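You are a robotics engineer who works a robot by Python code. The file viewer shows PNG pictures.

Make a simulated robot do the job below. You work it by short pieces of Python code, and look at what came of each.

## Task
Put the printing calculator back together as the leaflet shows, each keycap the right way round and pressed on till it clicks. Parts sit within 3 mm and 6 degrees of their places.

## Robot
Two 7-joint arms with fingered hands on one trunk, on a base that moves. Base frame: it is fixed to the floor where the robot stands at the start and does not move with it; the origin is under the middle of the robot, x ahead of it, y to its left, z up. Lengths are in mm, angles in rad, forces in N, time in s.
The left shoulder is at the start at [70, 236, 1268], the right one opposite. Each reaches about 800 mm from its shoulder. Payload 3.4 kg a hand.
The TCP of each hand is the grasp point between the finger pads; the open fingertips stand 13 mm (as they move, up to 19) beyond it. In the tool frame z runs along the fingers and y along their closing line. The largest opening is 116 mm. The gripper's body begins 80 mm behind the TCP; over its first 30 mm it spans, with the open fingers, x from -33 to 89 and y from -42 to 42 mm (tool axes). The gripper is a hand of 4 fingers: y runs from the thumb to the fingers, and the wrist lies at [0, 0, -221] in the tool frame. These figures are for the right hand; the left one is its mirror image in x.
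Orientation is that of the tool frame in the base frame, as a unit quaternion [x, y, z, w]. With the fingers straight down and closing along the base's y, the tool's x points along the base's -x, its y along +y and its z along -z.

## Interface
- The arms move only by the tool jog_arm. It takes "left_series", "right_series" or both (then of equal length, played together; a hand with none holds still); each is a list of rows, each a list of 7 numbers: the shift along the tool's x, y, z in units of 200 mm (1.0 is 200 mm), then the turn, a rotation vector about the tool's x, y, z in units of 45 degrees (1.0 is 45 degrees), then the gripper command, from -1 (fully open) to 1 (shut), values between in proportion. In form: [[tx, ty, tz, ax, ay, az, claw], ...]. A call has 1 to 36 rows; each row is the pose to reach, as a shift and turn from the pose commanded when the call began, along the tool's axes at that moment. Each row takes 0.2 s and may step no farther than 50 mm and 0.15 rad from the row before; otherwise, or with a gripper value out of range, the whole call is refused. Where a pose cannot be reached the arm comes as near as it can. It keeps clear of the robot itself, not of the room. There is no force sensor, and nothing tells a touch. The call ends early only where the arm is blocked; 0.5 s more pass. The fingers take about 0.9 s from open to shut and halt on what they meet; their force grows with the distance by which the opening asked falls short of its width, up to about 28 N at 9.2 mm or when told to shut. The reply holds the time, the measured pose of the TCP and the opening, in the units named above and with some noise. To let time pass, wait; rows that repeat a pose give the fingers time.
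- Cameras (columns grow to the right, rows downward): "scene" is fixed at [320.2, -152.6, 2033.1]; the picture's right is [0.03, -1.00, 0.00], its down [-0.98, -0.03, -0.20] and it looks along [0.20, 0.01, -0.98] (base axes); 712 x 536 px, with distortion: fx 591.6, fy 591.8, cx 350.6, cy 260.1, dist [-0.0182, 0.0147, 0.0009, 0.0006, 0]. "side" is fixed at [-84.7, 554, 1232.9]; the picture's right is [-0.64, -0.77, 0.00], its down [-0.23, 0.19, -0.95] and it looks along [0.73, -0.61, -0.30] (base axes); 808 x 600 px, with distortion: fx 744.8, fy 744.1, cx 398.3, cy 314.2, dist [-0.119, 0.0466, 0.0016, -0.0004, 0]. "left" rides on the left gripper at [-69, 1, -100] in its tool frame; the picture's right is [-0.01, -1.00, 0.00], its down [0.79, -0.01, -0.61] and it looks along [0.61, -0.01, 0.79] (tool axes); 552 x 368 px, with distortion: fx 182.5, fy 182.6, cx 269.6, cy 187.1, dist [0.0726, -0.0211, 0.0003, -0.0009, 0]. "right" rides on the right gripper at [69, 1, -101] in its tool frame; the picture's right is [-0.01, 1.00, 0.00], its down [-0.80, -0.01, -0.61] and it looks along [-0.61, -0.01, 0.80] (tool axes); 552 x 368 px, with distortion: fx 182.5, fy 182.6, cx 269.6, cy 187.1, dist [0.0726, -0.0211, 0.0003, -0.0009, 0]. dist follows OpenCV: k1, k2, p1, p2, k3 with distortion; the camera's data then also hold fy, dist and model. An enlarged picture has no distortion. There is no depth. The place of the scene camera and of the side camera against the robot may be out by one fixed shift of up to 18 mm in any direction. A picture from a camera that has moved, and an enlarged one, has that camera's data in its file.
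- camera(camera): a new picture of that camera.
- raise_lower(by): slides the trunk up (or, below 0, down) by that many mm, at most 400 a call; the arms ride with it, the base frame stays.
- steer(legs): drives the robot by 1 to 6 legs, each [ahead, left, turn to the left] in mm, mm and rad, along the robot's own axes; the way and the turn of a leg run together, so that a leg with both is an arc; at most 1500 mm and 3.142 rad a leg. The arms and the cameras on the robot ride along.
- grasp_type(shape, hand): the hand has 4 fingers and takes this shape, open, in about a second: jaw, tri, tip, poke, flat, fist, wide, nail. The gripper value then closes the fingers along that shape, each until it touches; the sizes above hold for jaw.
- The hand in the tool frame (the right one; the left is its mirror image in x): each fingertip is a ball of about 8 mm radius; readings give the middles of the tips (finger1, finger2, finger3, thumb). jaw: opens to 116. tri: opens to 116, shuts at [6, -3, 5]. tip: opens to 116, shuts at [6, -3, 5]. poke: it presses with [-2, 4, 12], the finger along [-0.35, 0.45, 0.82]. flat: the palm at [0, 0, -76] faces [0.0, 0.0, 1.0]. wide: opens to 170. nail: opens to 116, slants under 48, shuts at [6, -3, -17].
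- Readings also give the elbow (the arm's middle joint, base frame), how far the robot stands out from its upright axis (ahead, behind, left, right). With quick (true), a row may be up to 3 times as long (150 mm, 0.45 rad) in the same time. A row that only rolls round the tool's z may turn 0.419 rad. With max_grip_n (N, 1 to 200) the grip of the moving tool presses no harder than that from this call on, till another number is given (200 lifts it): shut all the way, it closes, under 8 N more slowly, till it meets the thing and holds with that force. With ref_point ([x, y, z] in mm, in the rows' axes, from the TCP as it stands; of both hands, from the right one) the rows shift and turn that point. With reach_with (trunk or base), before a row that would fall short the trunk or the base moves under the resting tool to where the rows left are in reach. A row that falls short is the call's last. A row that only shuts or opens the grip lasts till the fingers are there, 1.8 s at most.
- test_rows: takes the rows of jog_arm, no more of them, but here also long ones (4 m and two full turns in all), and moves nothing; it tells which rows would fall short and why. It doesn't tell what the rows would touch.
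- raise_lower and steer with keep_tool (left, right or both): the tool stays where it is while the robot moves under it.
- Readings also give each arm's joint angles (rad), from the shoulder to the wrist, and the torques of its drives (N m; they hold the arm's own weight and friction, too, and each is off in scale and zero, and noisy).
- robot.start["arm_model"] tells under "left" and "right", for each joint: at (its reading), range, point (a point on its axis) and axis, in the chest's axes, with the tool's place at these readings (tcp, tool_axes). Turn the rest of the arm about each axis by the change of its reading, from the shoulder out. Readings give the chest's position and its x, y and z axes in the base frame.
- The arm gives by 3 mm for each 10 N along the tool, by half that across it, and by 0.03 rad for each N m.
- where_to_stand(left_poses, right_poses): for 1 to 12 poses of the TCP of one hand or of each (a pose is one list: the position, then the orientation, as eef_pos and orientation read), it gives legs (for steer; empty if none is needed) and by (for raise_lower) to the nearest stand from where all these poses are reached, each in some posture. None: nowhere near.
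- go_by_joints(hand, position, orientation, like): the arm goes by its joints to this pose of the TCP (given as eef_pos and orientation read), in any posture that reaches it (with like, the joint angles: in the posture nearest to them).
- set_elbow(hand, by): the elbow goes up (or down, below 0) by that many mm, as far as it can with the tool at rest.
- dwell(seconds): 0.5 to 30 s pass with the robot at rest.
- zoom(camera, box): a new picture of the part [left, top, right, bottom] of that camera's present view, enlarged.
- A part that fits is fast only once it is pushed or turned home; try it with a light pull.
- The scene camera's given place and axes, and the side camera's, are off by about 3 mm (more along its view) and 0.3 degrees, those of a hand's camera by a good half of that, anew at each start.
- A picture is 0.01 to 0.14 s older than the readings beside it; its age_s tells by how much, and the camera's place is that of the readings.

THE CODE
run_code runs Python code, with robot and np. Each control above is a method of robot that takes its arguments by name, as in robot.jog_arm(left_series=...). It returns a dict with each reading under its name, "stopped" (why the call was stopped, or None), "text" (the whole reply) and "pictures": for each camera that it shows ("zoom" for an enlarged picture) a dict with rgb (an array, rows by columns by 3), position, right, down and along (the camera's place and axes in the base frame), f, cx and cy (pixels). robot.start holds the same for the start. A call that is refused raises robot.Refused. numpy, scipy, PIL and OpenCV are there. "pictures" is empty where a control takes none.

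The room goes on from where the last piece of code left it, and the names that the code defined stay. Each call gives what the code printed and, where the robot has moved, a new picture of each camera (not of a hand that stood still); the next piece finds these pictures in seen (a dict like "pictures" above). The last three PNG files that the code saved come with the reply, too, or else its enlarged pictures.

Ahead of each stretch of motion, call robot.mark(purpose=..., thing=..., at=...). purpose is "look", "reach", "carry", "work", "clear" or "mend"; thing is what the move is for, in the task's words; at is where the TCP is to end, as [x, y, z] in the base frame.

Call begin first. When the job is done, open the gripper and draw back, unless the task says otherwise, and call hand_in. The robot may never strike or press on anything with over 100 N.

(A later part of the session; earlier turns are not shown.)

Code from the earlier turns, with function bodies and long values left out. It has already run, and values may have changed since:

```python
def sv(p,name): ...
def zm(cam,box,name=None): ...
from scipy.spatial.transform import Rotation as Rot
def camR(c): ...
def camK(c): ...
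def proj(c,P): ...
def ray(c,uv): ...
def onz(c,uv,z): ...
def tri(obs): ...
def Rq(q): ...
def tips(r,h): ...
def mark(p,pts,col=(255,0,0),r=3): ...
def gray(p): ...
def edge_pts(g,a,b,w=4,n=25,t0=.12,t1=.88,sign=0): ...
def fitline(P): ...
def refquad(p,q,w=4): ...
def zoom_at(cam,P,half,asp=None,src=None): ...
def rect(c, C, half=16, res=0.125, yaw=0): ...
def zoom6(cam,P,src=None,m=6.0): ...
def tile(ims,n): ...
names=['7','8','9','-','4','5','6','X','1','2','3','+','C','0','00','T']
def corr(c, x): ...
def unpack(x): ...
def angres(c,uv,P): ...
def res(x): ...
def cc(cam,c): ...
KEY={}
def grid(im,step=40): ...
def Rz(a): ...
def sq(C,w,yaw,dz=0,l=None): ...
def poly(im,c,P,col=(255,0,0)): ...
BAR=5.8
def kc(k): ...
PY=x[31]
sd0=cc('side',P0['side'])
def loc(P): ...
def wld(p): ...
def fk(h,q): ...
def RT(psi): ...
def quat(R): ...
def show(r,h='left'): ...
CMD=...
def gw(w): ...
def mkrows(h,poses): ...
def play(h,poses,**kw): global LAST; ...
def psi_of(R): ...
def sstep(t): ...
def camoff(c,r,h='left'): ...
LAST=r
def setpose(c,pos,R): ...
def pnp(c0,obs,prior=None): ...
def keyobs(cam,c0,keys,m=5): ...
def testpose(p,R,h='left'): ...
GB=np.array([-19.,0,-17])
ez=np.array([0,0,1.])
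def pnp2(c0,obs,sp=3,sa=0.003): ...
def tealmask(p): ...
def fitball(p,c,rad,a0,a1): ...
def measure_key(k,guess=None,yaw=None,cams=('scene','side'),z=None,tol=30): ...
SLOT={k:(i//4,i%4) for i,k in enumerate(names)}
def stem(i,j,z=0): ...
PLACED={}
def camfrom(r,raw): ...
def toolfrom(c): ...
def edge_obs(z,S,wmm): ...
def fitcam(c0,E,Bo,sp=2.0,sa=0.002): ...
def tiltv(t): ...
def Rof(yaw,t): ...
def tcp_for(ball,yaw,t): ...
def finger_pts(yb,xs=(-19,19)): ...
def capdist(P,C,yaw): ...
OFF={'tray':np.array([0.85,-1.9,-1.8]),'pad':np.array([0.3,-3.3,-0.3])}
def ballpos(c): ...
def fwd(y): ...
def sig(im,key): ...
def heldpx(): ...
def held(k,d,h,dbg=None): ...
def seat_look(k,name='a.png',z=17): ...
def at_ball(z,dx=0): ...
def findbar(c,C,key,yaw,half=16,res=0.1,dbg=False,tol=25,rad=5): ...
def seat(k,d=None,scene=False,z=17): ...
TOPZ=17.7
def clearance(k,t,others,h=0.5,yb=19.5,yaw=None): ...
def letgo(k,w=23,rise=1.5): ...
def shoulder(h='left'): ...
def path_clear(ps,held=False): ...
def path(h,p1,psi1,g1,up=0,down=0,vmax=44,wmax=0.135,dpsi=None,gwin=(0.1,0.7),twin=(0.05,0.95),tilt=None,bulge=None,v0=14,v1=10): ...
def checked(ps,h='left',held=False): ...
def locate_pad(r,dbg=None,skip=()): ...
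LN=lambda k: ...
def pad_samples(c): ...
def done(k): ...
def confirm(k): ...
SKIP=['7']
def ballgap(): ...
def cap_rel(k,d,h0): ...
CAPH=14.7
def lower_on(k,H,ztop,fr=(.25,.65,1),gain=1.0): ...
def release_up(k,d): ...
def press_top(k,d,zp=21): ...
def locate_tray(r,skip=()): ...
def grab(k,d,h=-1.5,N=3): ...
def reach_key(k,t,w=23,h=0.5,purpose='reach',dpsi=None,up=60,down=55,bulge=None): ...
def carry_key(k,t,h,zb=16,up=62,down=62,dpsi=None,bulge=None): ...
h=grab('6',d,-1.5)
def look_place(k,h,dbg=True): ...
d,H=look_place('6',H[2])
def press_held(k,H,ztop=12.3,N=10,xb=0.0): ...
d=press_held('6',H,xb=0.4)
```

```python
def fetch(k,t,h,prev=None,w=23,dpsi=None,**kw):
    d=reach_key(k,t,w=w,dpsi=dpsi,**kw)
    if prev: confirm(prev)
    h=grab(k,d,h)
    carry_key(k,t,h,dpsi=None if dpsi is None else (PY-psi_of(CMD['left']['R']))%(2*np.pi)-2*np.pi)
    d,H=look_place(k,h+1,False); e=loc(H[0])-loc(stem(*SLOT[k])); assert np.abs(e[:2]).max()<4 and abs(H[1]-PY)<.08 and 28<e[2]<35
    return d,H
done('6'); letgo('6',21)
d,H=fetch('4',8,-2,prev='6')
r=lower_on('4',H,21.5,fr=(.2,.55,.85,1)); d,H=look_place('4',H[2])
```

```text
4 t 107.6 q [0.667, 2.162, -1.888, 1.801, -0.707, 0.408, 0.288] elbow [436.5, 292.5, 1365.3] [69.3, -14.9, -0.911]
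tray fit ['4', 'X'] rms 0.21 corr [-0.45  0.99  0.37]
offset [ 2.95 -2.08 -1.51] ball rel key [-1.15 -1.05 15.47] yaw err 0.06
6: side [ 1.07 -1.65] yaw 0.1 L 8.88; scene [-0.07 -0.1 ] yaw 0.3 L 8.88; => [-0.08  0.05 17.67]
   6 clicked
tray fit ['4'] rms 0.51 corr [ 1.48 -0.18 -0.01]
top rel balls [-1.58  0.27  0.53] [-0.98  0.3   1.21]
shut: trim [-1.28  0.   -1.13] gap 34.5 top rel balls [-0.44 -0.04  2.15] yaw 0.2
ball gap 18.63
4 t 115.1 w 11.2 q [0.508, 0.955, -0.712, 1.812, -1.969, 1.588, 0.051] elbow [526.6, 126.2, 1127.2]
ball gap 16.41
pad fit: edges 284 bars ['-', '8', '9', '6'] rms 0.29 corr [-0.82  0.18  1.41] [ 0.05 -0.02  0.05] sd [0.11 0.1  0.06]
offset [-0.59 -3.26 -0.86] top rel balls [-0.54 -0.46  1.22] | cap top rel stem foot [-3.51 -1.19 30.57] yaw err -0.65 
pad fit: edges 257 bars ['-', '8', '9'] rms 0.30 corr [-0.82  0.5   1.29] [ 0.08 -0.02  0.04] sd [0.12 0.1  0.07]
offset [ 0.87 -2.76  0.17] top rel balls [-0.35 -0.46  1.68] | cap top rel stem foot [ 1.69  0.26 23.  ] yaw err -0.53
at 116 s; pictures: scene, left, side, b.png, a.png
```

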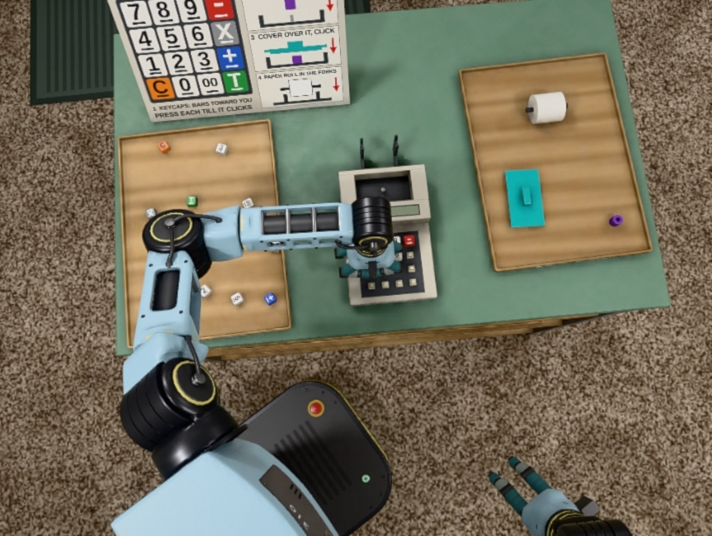

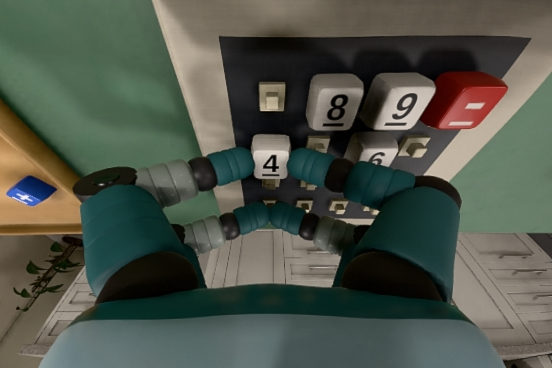

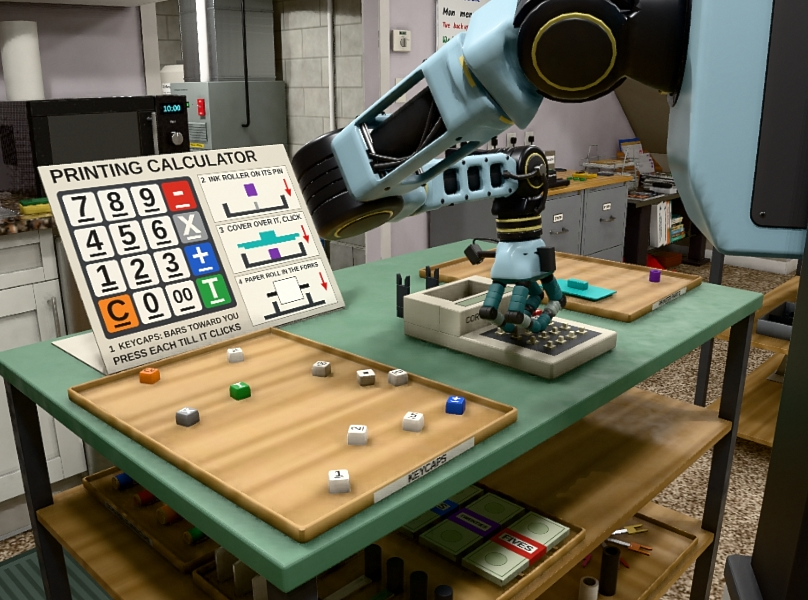

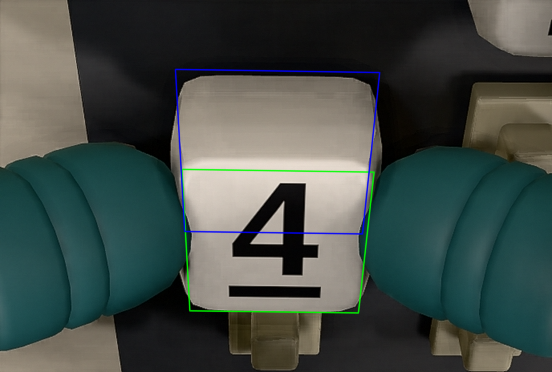

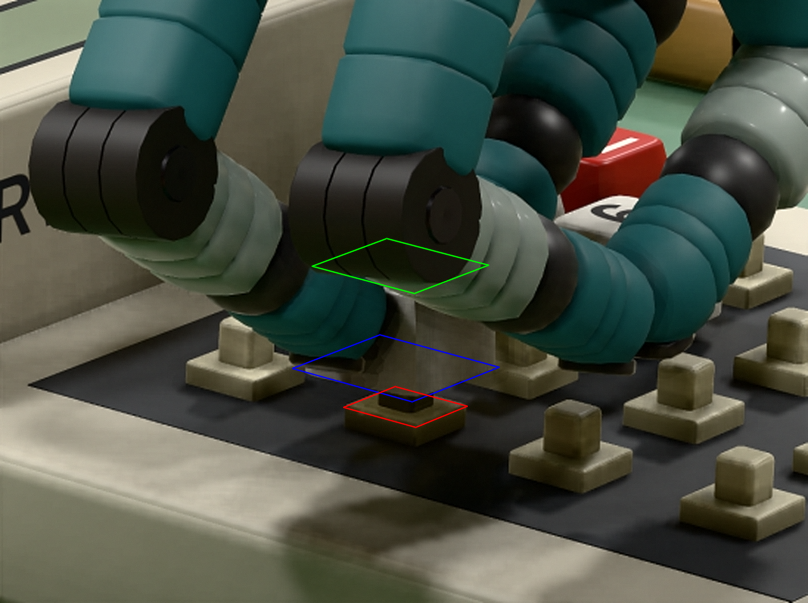

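```python
def lower_on(k,H,ztop,fr=(.25,.65,1),gain=1.0,d=None,xb=0.3):
    i,j=SLOT[k]; c=CMD['left']; top,y,h=H
    dl=(stem(i,j,ztop)+Rz(PY)@np.array([xb,-.08,0])-top)*[gain,gain,1]
    if d is not None:
        off=toolfrom(d)[0]-c['p']; dl=dl-np.array([(2.6-off[0])*.42,(-2.5-off[1])*.6,0.35])
    ye=np.clip(PY-y,-.05,.05)*(0.6 if abs(PY-y)>np.radians(1) else 0); R=Rz(ye)@c['R']; dl=dl+c['R']@GB-R@GB
    return play('left',[(c['p']+dl*[1,1,f],R,1.0) for f in fr])
r=lower_on('4',H,21.3,fr=(0,0.1,1)); d,H=look_place('4',H[2])
```

```text
pad fit: edges 242 bars ['-', '8', '9'] rms 0.26 corr [-0.64  0.33  0.46] [ 0.07 -0.02  0.03] sd [0.11 0.1  0.07]
offset [ 1.02 -2.46 -0.55] top rel balls [-0.47 -0.46  1.31] | cap top rel stem foot [ 0.36  0.19 20.21] yaw err -0.61
at 117 s; pictures: scene, side, b.png, a.png
```

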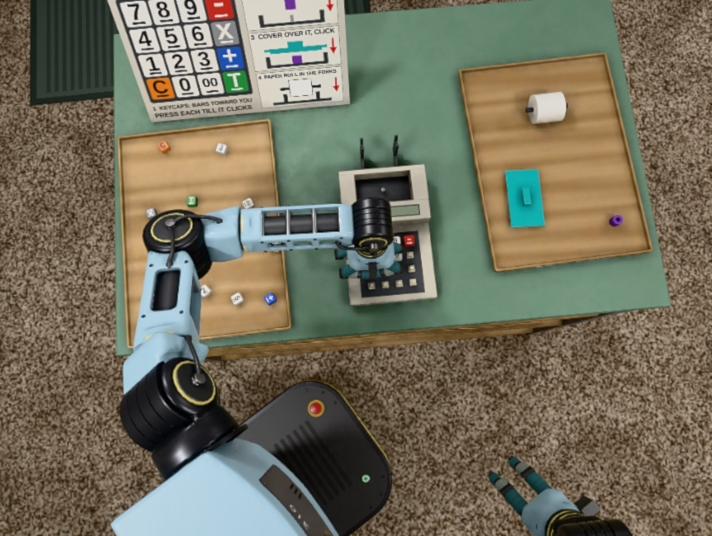

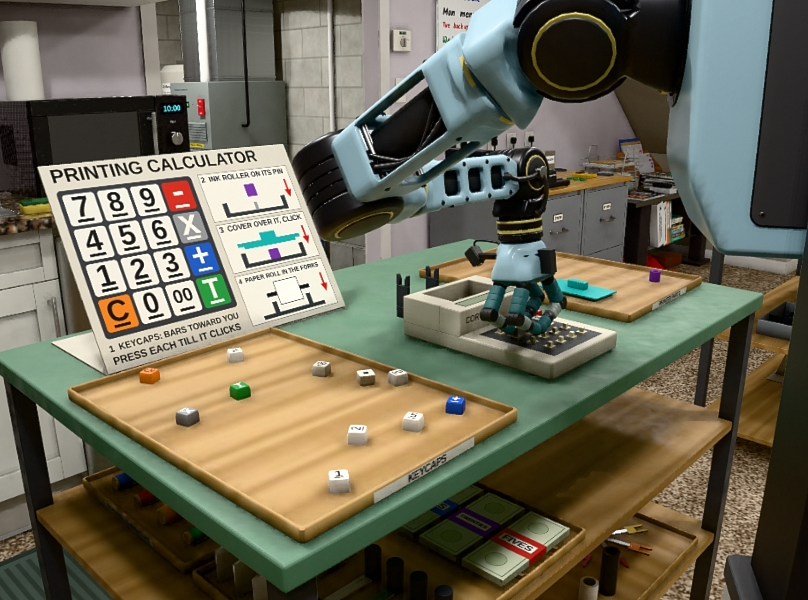

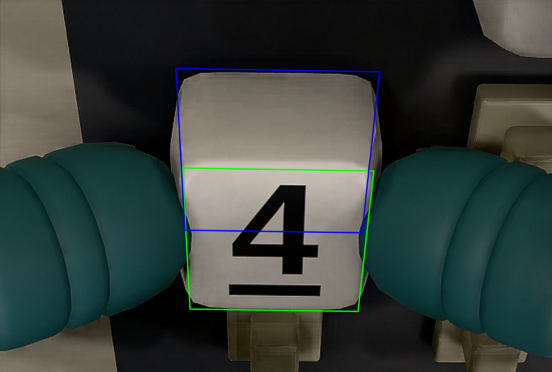

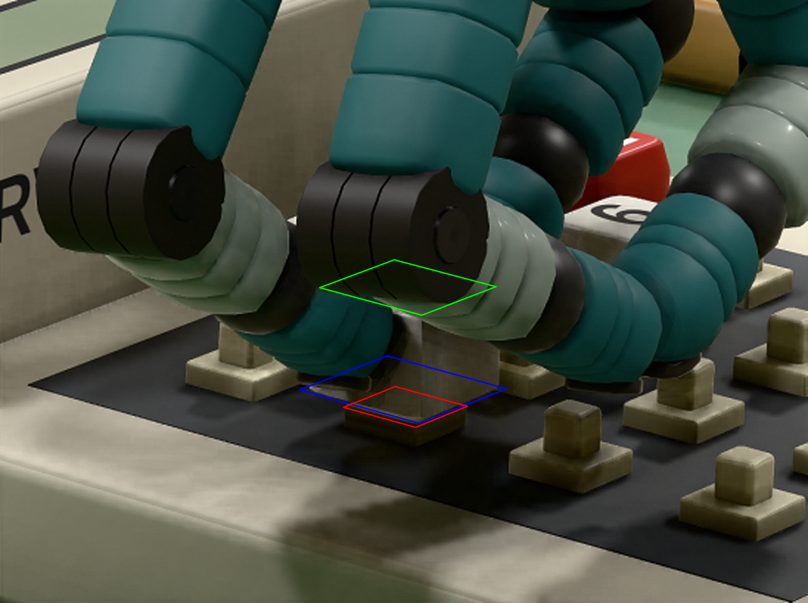

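```python
d=press_held('4',H,xb=0.3)
q=cap_rel('4',d,loc(ballpos(d))[2]-TOPZ); zt=loc(ballpos(d))[2]+q[0][2]; assert zt<18.5
done('4'); letgo('4',21)
dp=(KEY['X']['yaw']-psi_of(CMD['left']['R']))%(2*np.pi); print(np.degrees(dp))
d,H=fetch('X',8,-1.7,prev='4',dpsi=dp)
d,H=look_place('X',H[2])
```

```text
pad fit: edges 211 bars ['-', '8', '9'] rms 0.26 corr [-1.13 -0.98  0.06] [ 0.06 -0.01  0.04] sd [0.11 0.12 0.07]
pressed: ball 12.7 (asked 11.0)
pad fit: edges 232 bars ['-', '8', '9'] rms 0.29 corr [-0.07 -0.78  1.78] [ 0.08 -0.07  0.1 ] sd [0.12 0.11 0.07]
pulled: ball 17.4 top [ 0.07 -0.04 17.79]
4: side none; hand [-0.02 -0.02] yaw 0.0 L 9.03;
196.12210896901803
Traceback (most recent call last):
  File "code65", line 6, in <module>
    d,H=fetch('X',8,-1.7,prev='4',dpsi=dp)
        ~~~~~^^^^^^^^^^^^^^^^^^^^^^^^^^^^^
  File "code63", line 3, in fetch
    d=reach_key(k,t,w=w,dpsi=dpsi,**kw)
  File "code60", line 31, in reach_key
    ps=checked(path('left',tgt,y,gw(w),up=up,down=down,tilt=tiltv(t),twin=(0.1,0.9),dpsi=dpsi,bulge=bulge))
  File "code45", line 39, in checked
    assert tx.startswith('every'),tx
           ~~~~~~~~~~~~~^^^^^^^^^
AssertionError: left hand would fall short: row 27, 28, 29, 30, 31 (row 27: joint 7 at its end (1 is at the shoulder); short by 3.0 mm and 0.75 rad; another posture of the arm reaches the last pose; with reach_with the robot looks for a place from which the rows are in reach)
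at 120 s; pictures: scene, left, side, 608_zoom.png, 609_zoom.png, 610_zoom.png
```

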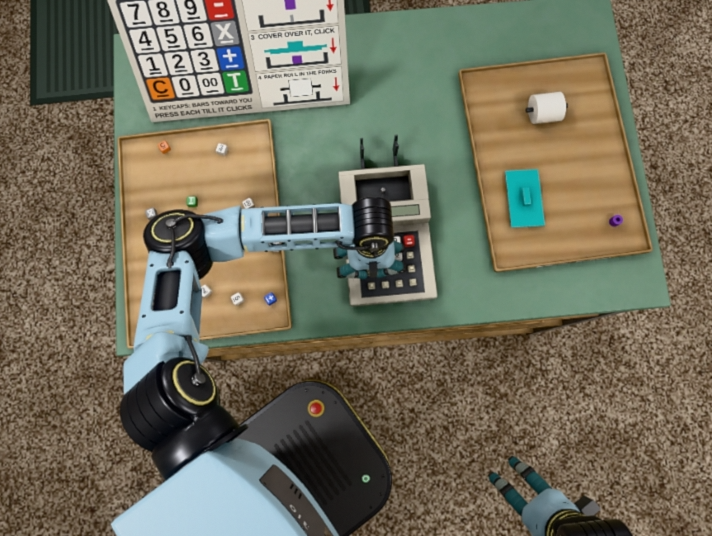

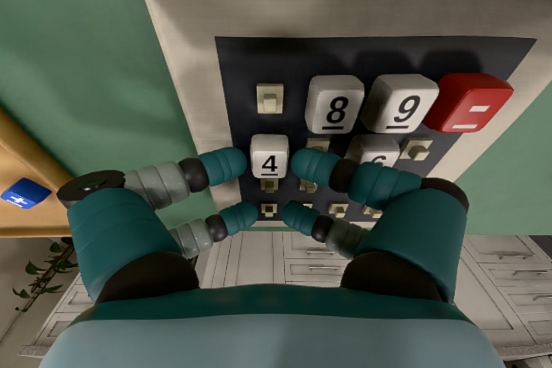

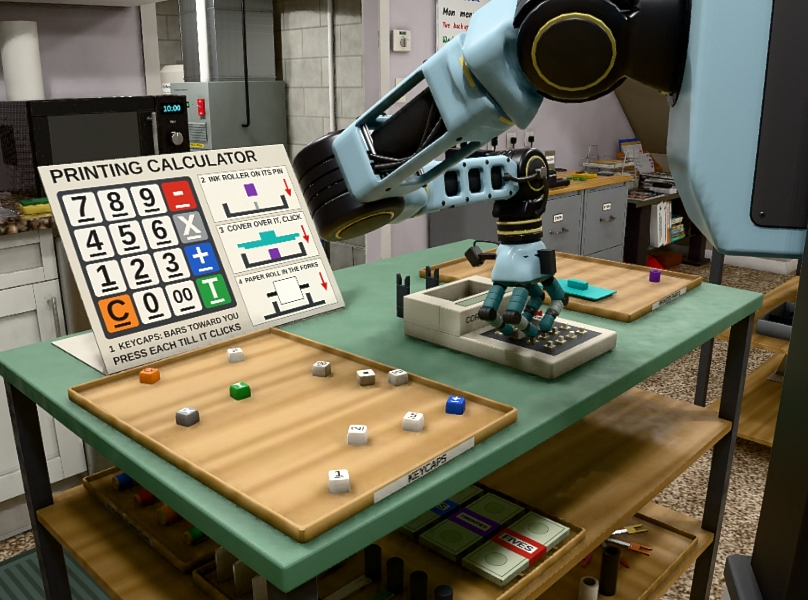

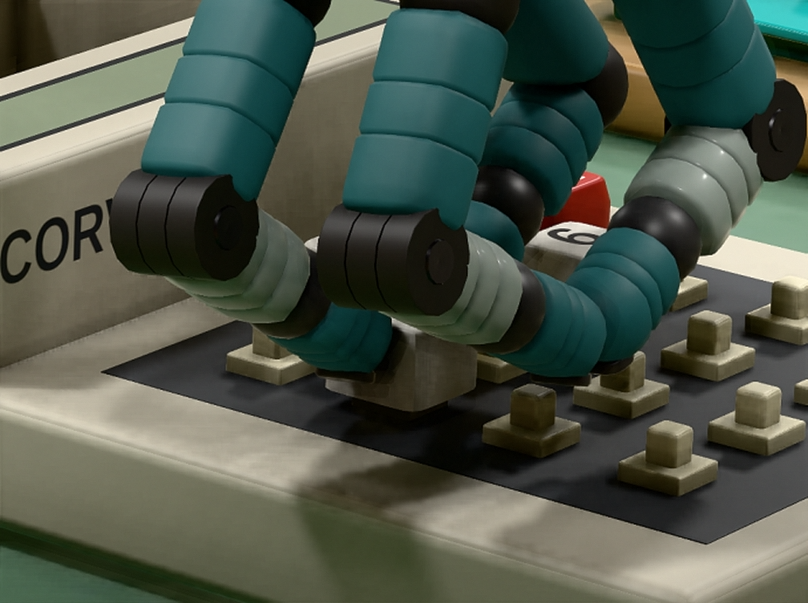

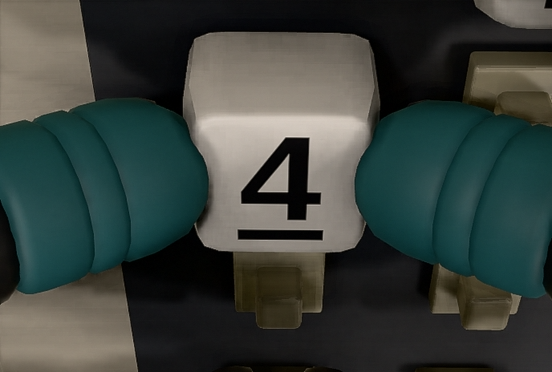

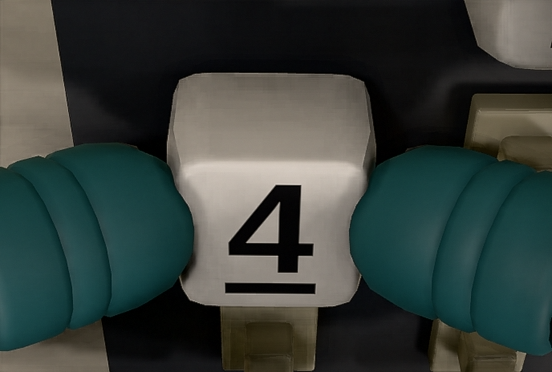

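```python
k='X'; y=KEY[k]['yaw']
for t in(8,4,1):
  for dpp in(dp,dp-2*np.pi):
    for tw in((0.1,0.9),(0.05,0.6)):
        tgt=tcp_for(kc(k)+ez*(-1.5),y,t)-OFF['tray']
        ps=path('left',tgt,y,gw(23),up=60,down=70,tilt=tiltv(t),twin=tw,dpsi=dpp,wmax=.148)
        if len(ps)>36: print('long',len(ps)); continue
        print(t,round(np.degrees(dpp)),tw,len(ps),robot.test_rows(left_series=mkrows('left',ps))['text'].split('\n')[0][:150])
print(LAST['left_joint angles'])
```

```text
8 196 (0.1, 0.9) 29 left hand would fall short: row 25, 26, 27, 28, 29 (row 25: joint 7 at its end (1 is at the shoulder); short by 3.0 mm and 0.75 rad; another posture o
8 196 (0.05, 0.6) 32 left hand would fall short: row 24, 25, 26, 27, 28, 29, 30, 31, 32 (row 24: joint 7 at its end (1 is at the shoulder); short by 2.0 mm and 0.14 rad; a
8 -164 (0.1, 0.9) 25 left hand would fall short: row 20, 21, 22, 23, 24, 25 (row 20: joint 7 at its end (1 is at the shoulder); short by 15.0 mm and 0.105 rad; another pos
8 -164 (0.05, 0.6) 28 left hand would fall short: row 22, 23, 24, 25, 26, 27, 28 (row 22: joint 7 at its end (1 is at the shoulder); short by 9.0 mm and 0.035 rad; another 
4 196 (0.1, 0.9) 29 left hand would fall short: row 25, 26, 27, 28, 29 (row 25: joint 7 at its end (1 is at the shoulder); short by 3.0 mm and 0.873 rad; another posture 
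4 196 (0.05, 0.6) 32 left hand would fall short: row 24, 25, 26, 27, 28, 29, 30, 31, 32 (row 24: joint 7 at its end (1 is at the shoulder); short by 1.0 mm and 0.332 rad; 
4 -164 (0.1, 0.9) 25 left hand would fall short: row 19, 20, 21, 22, 23, 24, 25 (row 19: joint 7 at its end (1 is at the shoulder); short by 5.0 mm and 0.035 rad; another 
4 -164 (0.05, 0.6) 28 left hand would fall short: row 21, 22, 23, 24, 25, 26, 27, 28 (row 21: joint 7 at its end (1 is at the shoulder); short by 4.0 mm and 0.035 rad; anot
1 196 (0.1, 0.9) 29 left hand would fall short: row 25, 26, 27, 28, 29 (row 25: joint 7 at its end (1 is at the shoulder); short by 3.0 mm and 0.942 rad; another posture 
1 196 (0.05, 0.6) 32 left hand would fall short: row 24, 25, 26, 27, 28, 29, 30, 31, 32 (row 24: joint 7 at its end (1 is at the shoulder); short by 1.0 mm and 0.419 rad; 
1 -164 (0.1, 0.9) 25 left hand would fall short: row 19, 20, 21, 22, 23, 24, 25 (row 19: joint 7 at its end (1 is at the shoulder); short by 12.0 mm and 0.087 rad; another
1 -164 (0.05, 0.6) 28 left hand would fall short: row 21, 22, 23, 24, 25, 26, 27, 28 (row 21: joint 7 at its end (1 is at the shoulder); short by 12.0 mm and 0.105 rad; ano
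[0.499, 0.949, -0.723, 1.78, -1.981, 1.562, 0.028]
at 120 s; pictures: scene, side
```

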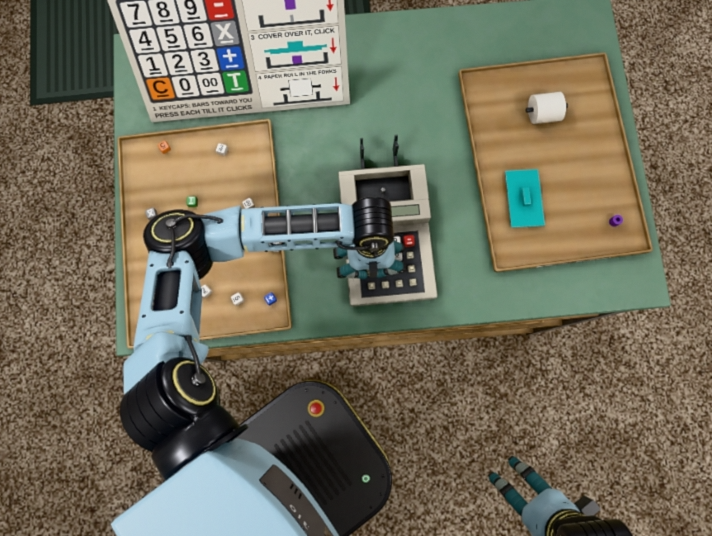

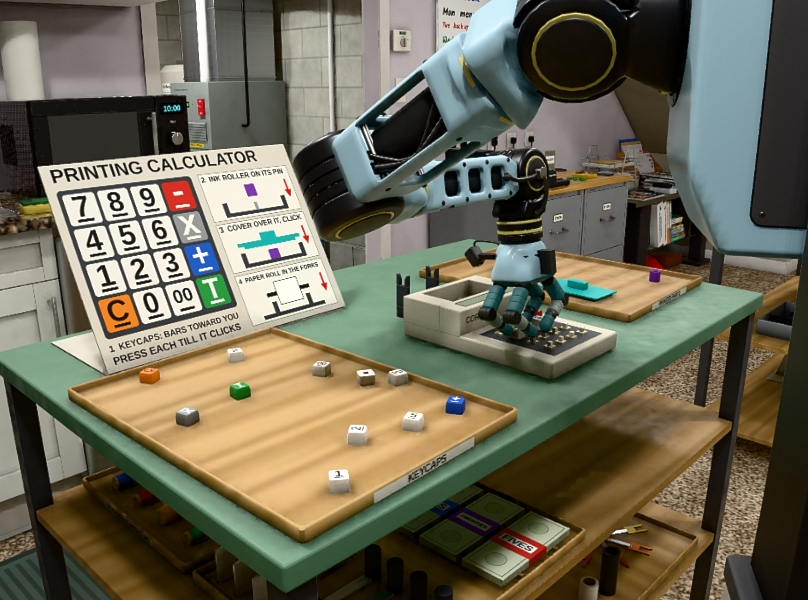

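```python
def mkrows(h,poses):
    c=CMD[h]; rows=[]; prev=np.zeros(3)
    for p,R,g in poses:
        t=c['R'].T@(np.array(p)-c['p'])/200; a=Rot.from_matrix(c['R'].T@R).as_rotvec(); n=np.linalg.norm(a)
        if n>1:
            b=a*(1-2*np.pi/n)
            if np.linalg.norm(b-prev)<np.linalg.norm(a-prev): a=b
        prev=a; rows.append([float(v) for v in (*t,*(a/(np.pi/4)),g)])
    return rows
tgt=tcp_for(kc(k)+ez*(-1.5),y,8)-OFF['tray']
ps=path('left',tgt,y,gw(23),up=60,down=70,tilt=tiltv(8),twin=(.1,.9),dpsi=dp)
print(len(ps),robot.test_rows(left_series=mkrows('left',ps))['text'])
```

```text
31 every row is in reach
left fingertips at the last pose, as now bent (base frame): [[660.0, 243.0, 879.0], [693.0, 261.0, 885.0], [681.0, 291.0, 885.0], [646.0, 278.0, 880.0]]
at 120 s; pictures: scene, side
```

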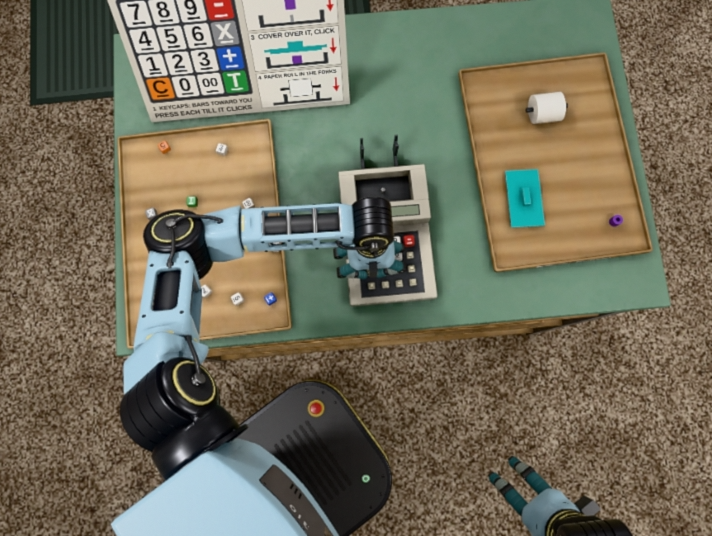

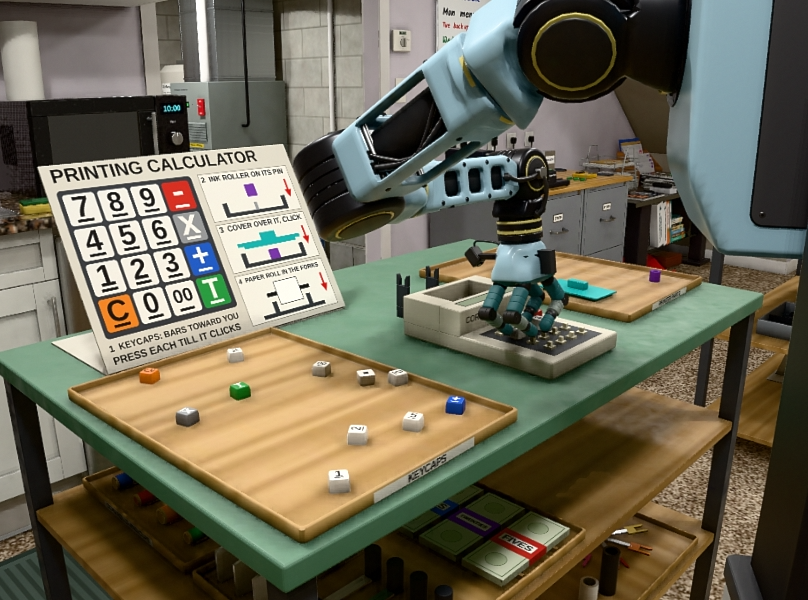

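```python
d,H=fetch('X',8,-2.1,prev='4',dpsi=dp)
d,H=look_place('X',H[2])
```

```text
X t 126.5 q [0.138, 2.042, -1.438, 1.696, -0.81, 0.312, 2.121] elbow [495.5, 239.4, 1366.9] [69.3, -14.9, -0.911]
tray fit ['X', 'T'] rms 0.21 corr [0.05 0.46 1.33]
offset [ 2.29 -0.88  0.12] ball rel key [-1.   -0.16 17.17] yaw err 0.26
4: side [ 1.11 -1.67] yaw -0.1 L 9.17; scene [-0.07 -0.14] yaw -0.4 L 8.89; => [-0.09 -0.03 17.7 ]
   4 clicked
tray fit ['X', 'T'] rms 0.25 corr [0.76 0.27 1.5 ]
top rel balls [-0.21 -0.15  3.9 ] [-0.31 -0.18  3.79]
shut: trim [0.   0.   1.74] gap 34.8 top rel balls [0.23 0.34 2.65] yaw 0.3
ball gap 19.12
X t 135.9 w 11.2 q [0.716, 0.682, -0.789, 1.503, -2.07, 1.649, -0.003] elbow [521.2, 45.2, 1114.1]
ball gap 17.19
pad fit: edges 238 bars ['-', '8', '9', '4'] rms 0.29 corr [-0.43 -0.36 -0.82] [ 0.05 -0.13  0.12] sd [0.11 0.1  0.06]
offset [ 1.55 -2.98 -0.99] top rel balls [ 0.15 -0.01  2.01] | cap top rel stem foot [-0.71 -0.58 30.81] yaw err 0.30 
pad fit: edges 236 bars ['-', '8', '9', '4'] rms 0.30 corr [-0.43 -0.36 -0.82] [ 0.05 -0.13  0.12] sd [0.11 0.1  0.06]
offset [ 1.55 -2.98 -0.99] top rel balls [ 0.17 -0.01  2.04] | cap top rel stem foot [-0.68 -0.58 30.83] yaw err 0.30
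at 136 s; pictures: scene, left, side, b.png, a.png
```

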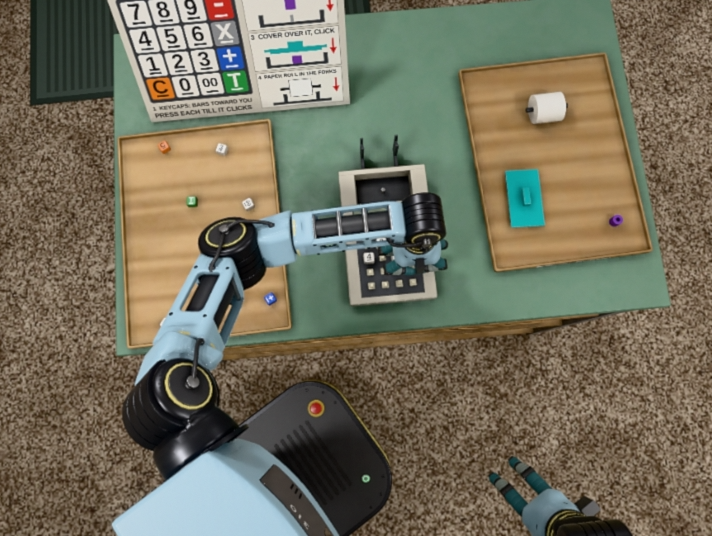

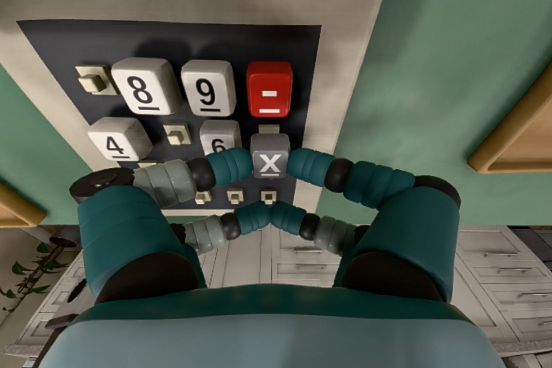

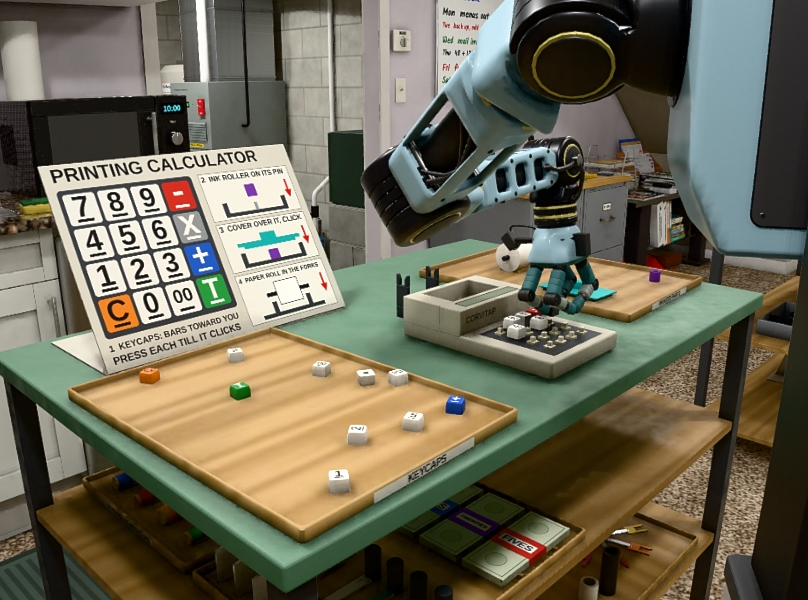

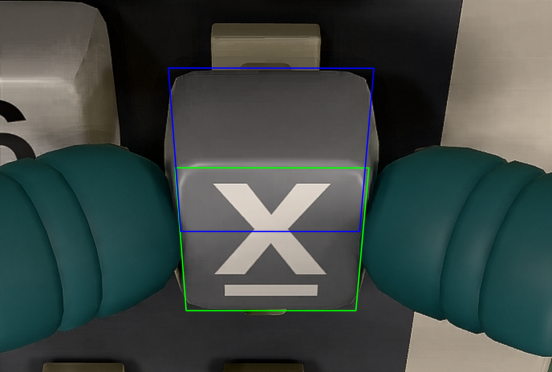

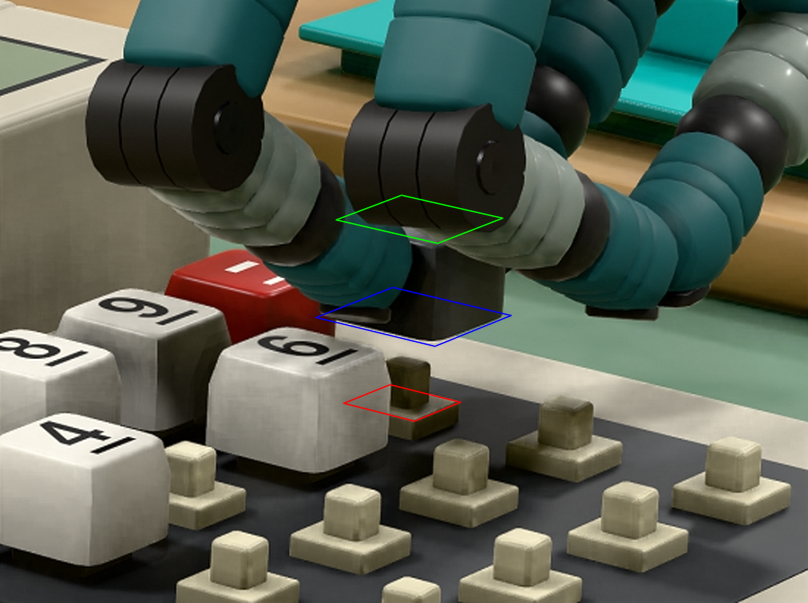

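```python
ROLL=0.0
def rollR(a): return Rot.from_rotvec(fwd(PY)*a).as_matrix()
def bottom_of(H): return H[0]+rollR(ROLL)@np.array([0,0,-CAPH])
def lower_b(k,H,zb,roll=None,fr=(.25,.65,1),d=None,xb=0.25,gain=1.0):
    """bring the middle of the cap's underside to zb over the stem's foot"""
    global ROLL
    i,j=SLOT[k]; c=CMD['left']; B=bottom_of(H); dr=0 if roll is None else np.radians(roll)-ROLL
    ye=PY-H[1]+ROLL*0.78; ye=np.clip(ye,-.05,.05)*(0.6 if abs(ye)>np.radians(1.2) else 0)
    dl=(stem(i,j,zb)+Rz(PY)@np.array([xb,-.08,0])-B)*[gain,gain,1]
    if d is not None:
        off=toolfrom(d)[0]-c['p']; dl=dl-np.array([(2.3-off[0])*.42,(-2.5-off[1])*.6,0.3])
    arm=c['R']@GB+(B-H[0])-ez*H[2]      # from the TCP to the cap's underside
    ps=[]
    for n,f in enumerate(fr):
        s=min(1,(n+1)/max(1,len(fr)-1)); Q=Rz(ye*s)@rollR(dr*s)
        ps.append((c['p']+dl*[1,1,f]+arm-Q@arm,Q@c['R'],1.0))
    ROLL+=dr
    return play('left',ps)
def look_b(k,h,dbg=True):
    i,j=SLOT[k]; d,H=look_place(k,h,False); B=bottom_of(H); print('   underside rel stem foot',loc(B)-loc(stem(i,j)),'ball z %.1f'%loc(ballpos(d))[2])
    if dbg:
        z=setpose(zm('left',[225,120,317,190]),d['position'],camR(d)); s=cc('side',zoom6('side',stem(i,j,18),sd0,10)); Q=B+(sq([0,0,0],20,PY))@rollR(ROLL).T
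        for c_,nm in((z,'b.png'),(s,'a.png')):
            im=c_['rgb'].copy(); poly(im,c_,Q,(0,0,255)); poly(im,c_,sq(stem(i,j,3),12,PY),(255,0,0)); sv(im,nm)
    return d,H
r=lower_b('X',H,10.4,roll=4,d=d); d,H=look_b('X',H[2])
```

```text
pad fit: edges 245 bars ['-', '8', '9', '4'] rms 0.30 corr [-0.87 -0.95  0.34] [-0.03  0.09  0.04] sd [0.11 0.1  0.06]
offset [ 1.18 -3.03 -0.24] top rel balls [0.48 0.21 2.35] | cap top rel stem foot [-0.2  -1.08 25.9 ] yaw err 4.16 
   underside rel stem foot [-0.2  -0.05 11.24] ball z 23.6
at 137 s; pictures: scene, left, side, b.png, a.png
```

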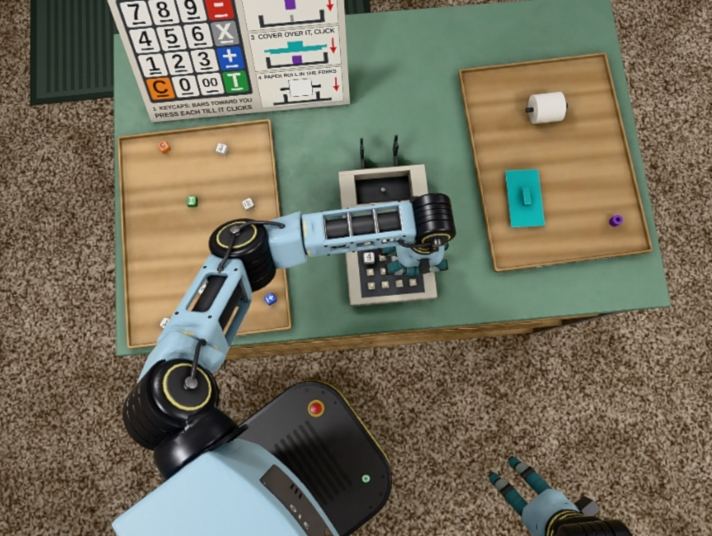

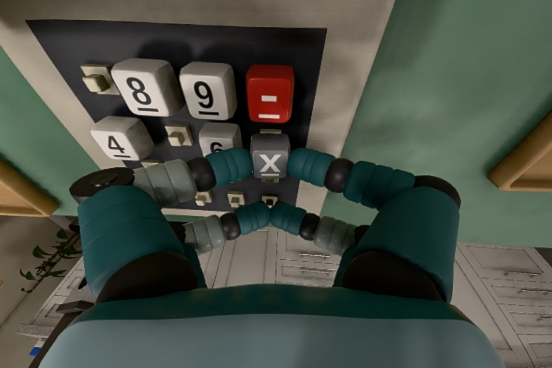

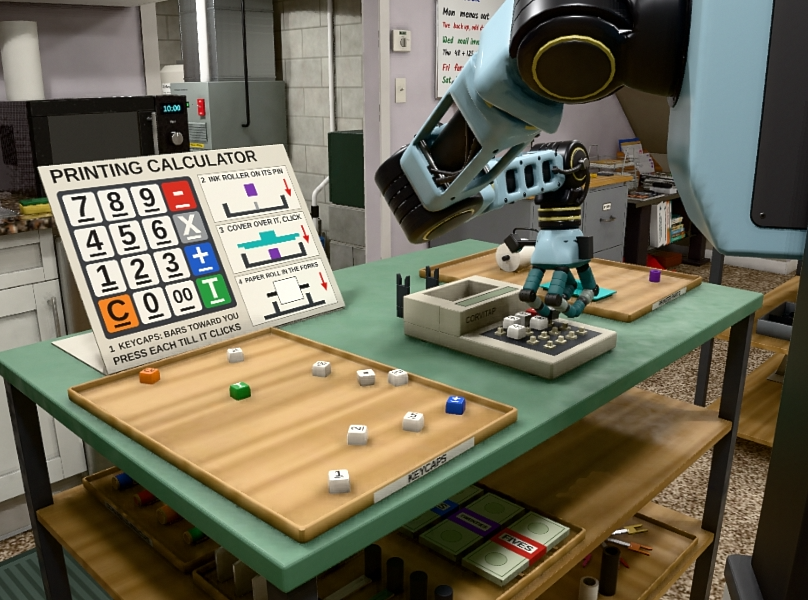

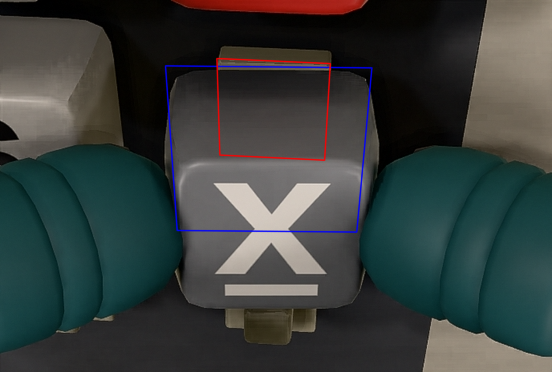

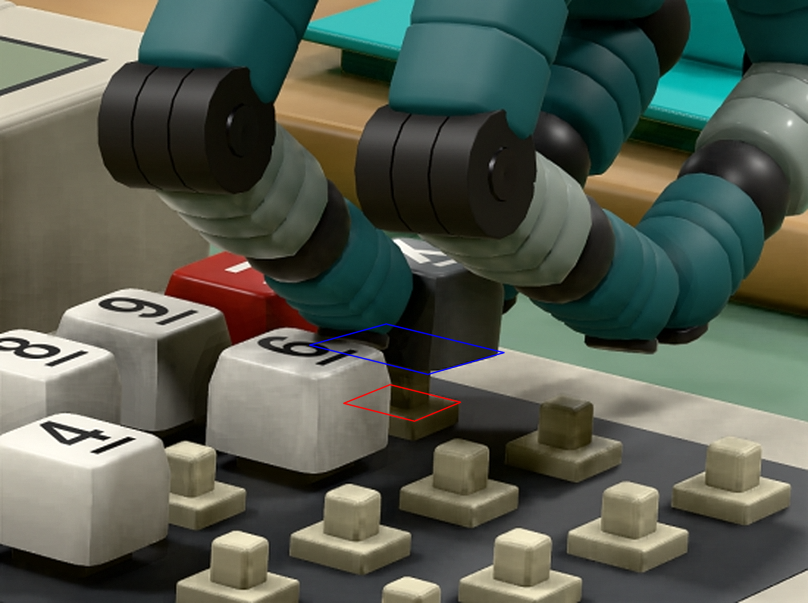

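```python
r=lower_b('X',H,7.6,fr=(.15,.6,1)); d,H=look_b('X',H[2])
```

```text
pad fit: edges 215 bars ['-', '8', '9', '4'] rms 0.26 corr [-0.25 -0.96  0.72] [0.03 0.09 0.03] sd [0.11 0.1  0.07]
offset [ 1.33 -3.06 -0.19] top rel balls [0.48 0.04 2.53] | cap top rel stem foot [ 0.38 -1.32 22.51] yaw err 5.19 
   underside rel stem foot [ 0.38 -0.3   7.84] ball z 20.0
at 138 s; pictures: scene, left, side, b.png, a.png
```

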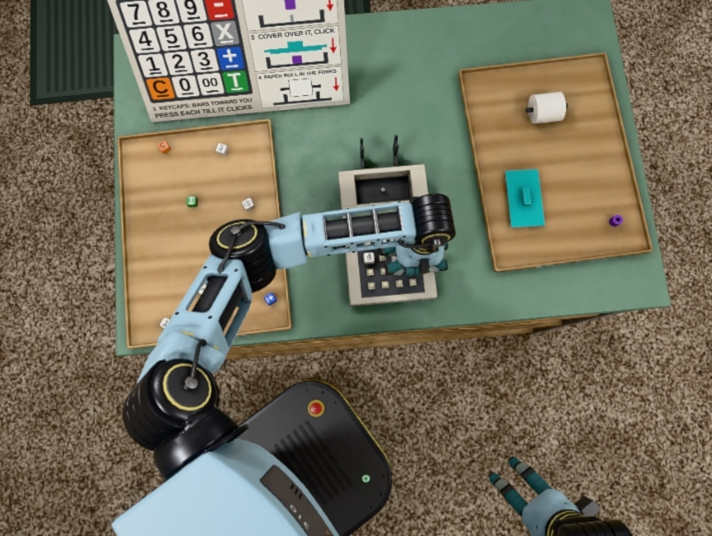

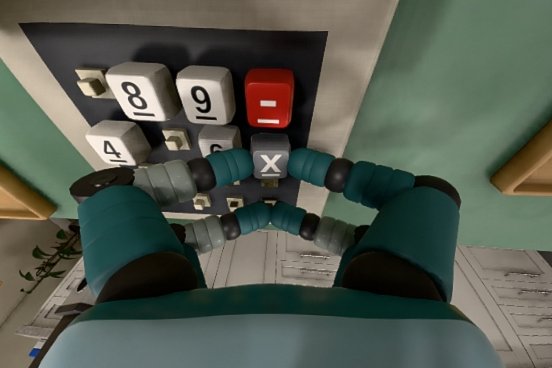

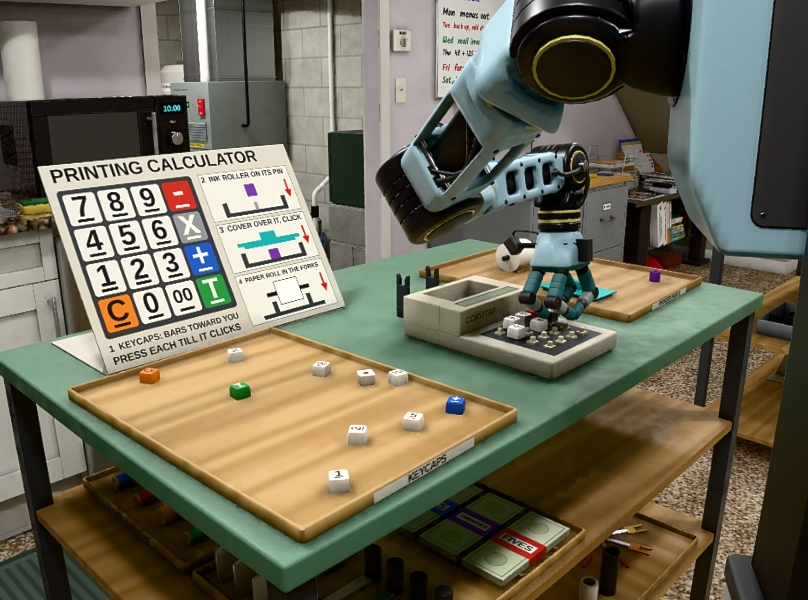

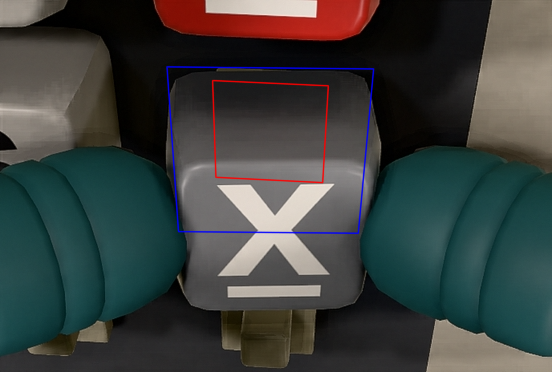

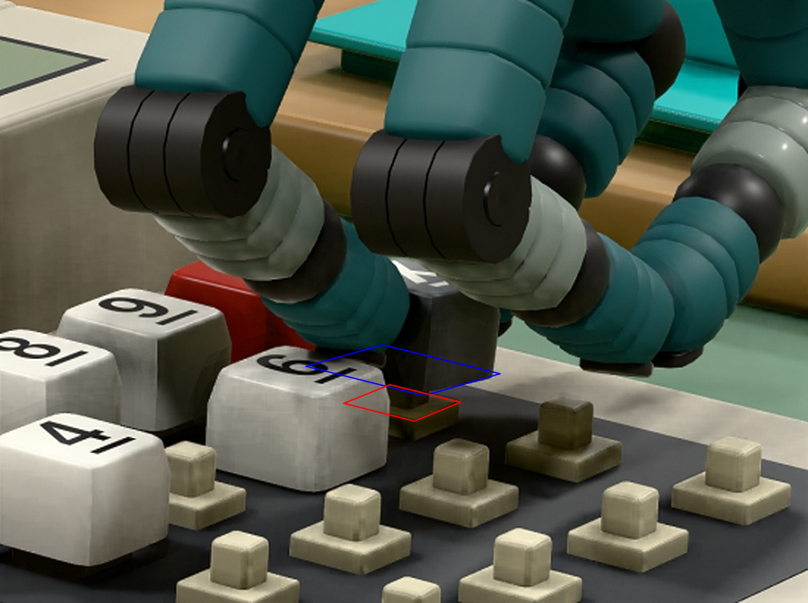

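```python
def release_up(k,d,w=20.5):
    global ROLL
    i,j=SLOT[k]; c=CMD['left']; b0=ballpos(d); z0=loc(b0)[2]; arm=c['R']@GB
    robot.mark(purpose='work',thing='keycap '+k,at=[float(a) for a in c['p']+ez*(21-z0)])
    e=(stem(i,j)-b0)*[1,1,0]*(1 if ROLL else 0); ps=[(c['p'],c['R'],gw(w))]
    for z,s in((z0+3.5,0.1),(29.5,.6),(33,1)):
        Q=rollR(-ROLL*s); ps.append((c['p']+ez*(z-z0)+e*s+arm-Q@arm,Q@c['R'],gw(w)))
    ROLL=0.0
    r=play('left',ps); d=locate_pad(LAST); print('ball',loc(ballpos(d))-loc(stem(i,j)))
    o=seat(k,d,z=18.8); q=cap_rel(k,d,loc(ballpos(d))[2]-18.8)
    t=None if q is None else loc(ballpos(d)+Rz(PY)@q[0])-loc(stem(i,j)); print('   by length',t)
    if o is not None: t=loc(o[0]+BAR*fwd(o[1]))-loc(stem(i,j))
    return d,t
d,t=release_up('X',d,21); seat_look('X',z=18.8)
assert t is not None and np.abs(t[:2]).max()<0.9 and t[2]<20
d=press_top('X',d,19.8); done('X')
```

```text
pad fit: edges 270 bars ['-', '8', '9', '4'] rms 0.35 corr [0.93 0.1  0.11] [ 0.14  0.06 -0.06] sd [0.11 0.1  0.06]
ball [ 0.94  0.36 32.65]
X: side [ 0.05 -0.25] yaw -1.4 L 9.10; hand [-0.13 -0.3 ] yaw -1.5 L 9.10; => [-0.02 -0.27 18.87]
   by length [-0.08 -0.32 18.88]
pad fit: edges 220 bars ['-', '8', '9'] rms 0.31 corr [-0.49 -0.03 -0.06] [ 0.09 -0.02  0.03] sd [0.11 0.1  0.06]
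pressed: ball [-1.42  3.74 20.62]
at 141 s; pictures: scene, left, side, a.png
```

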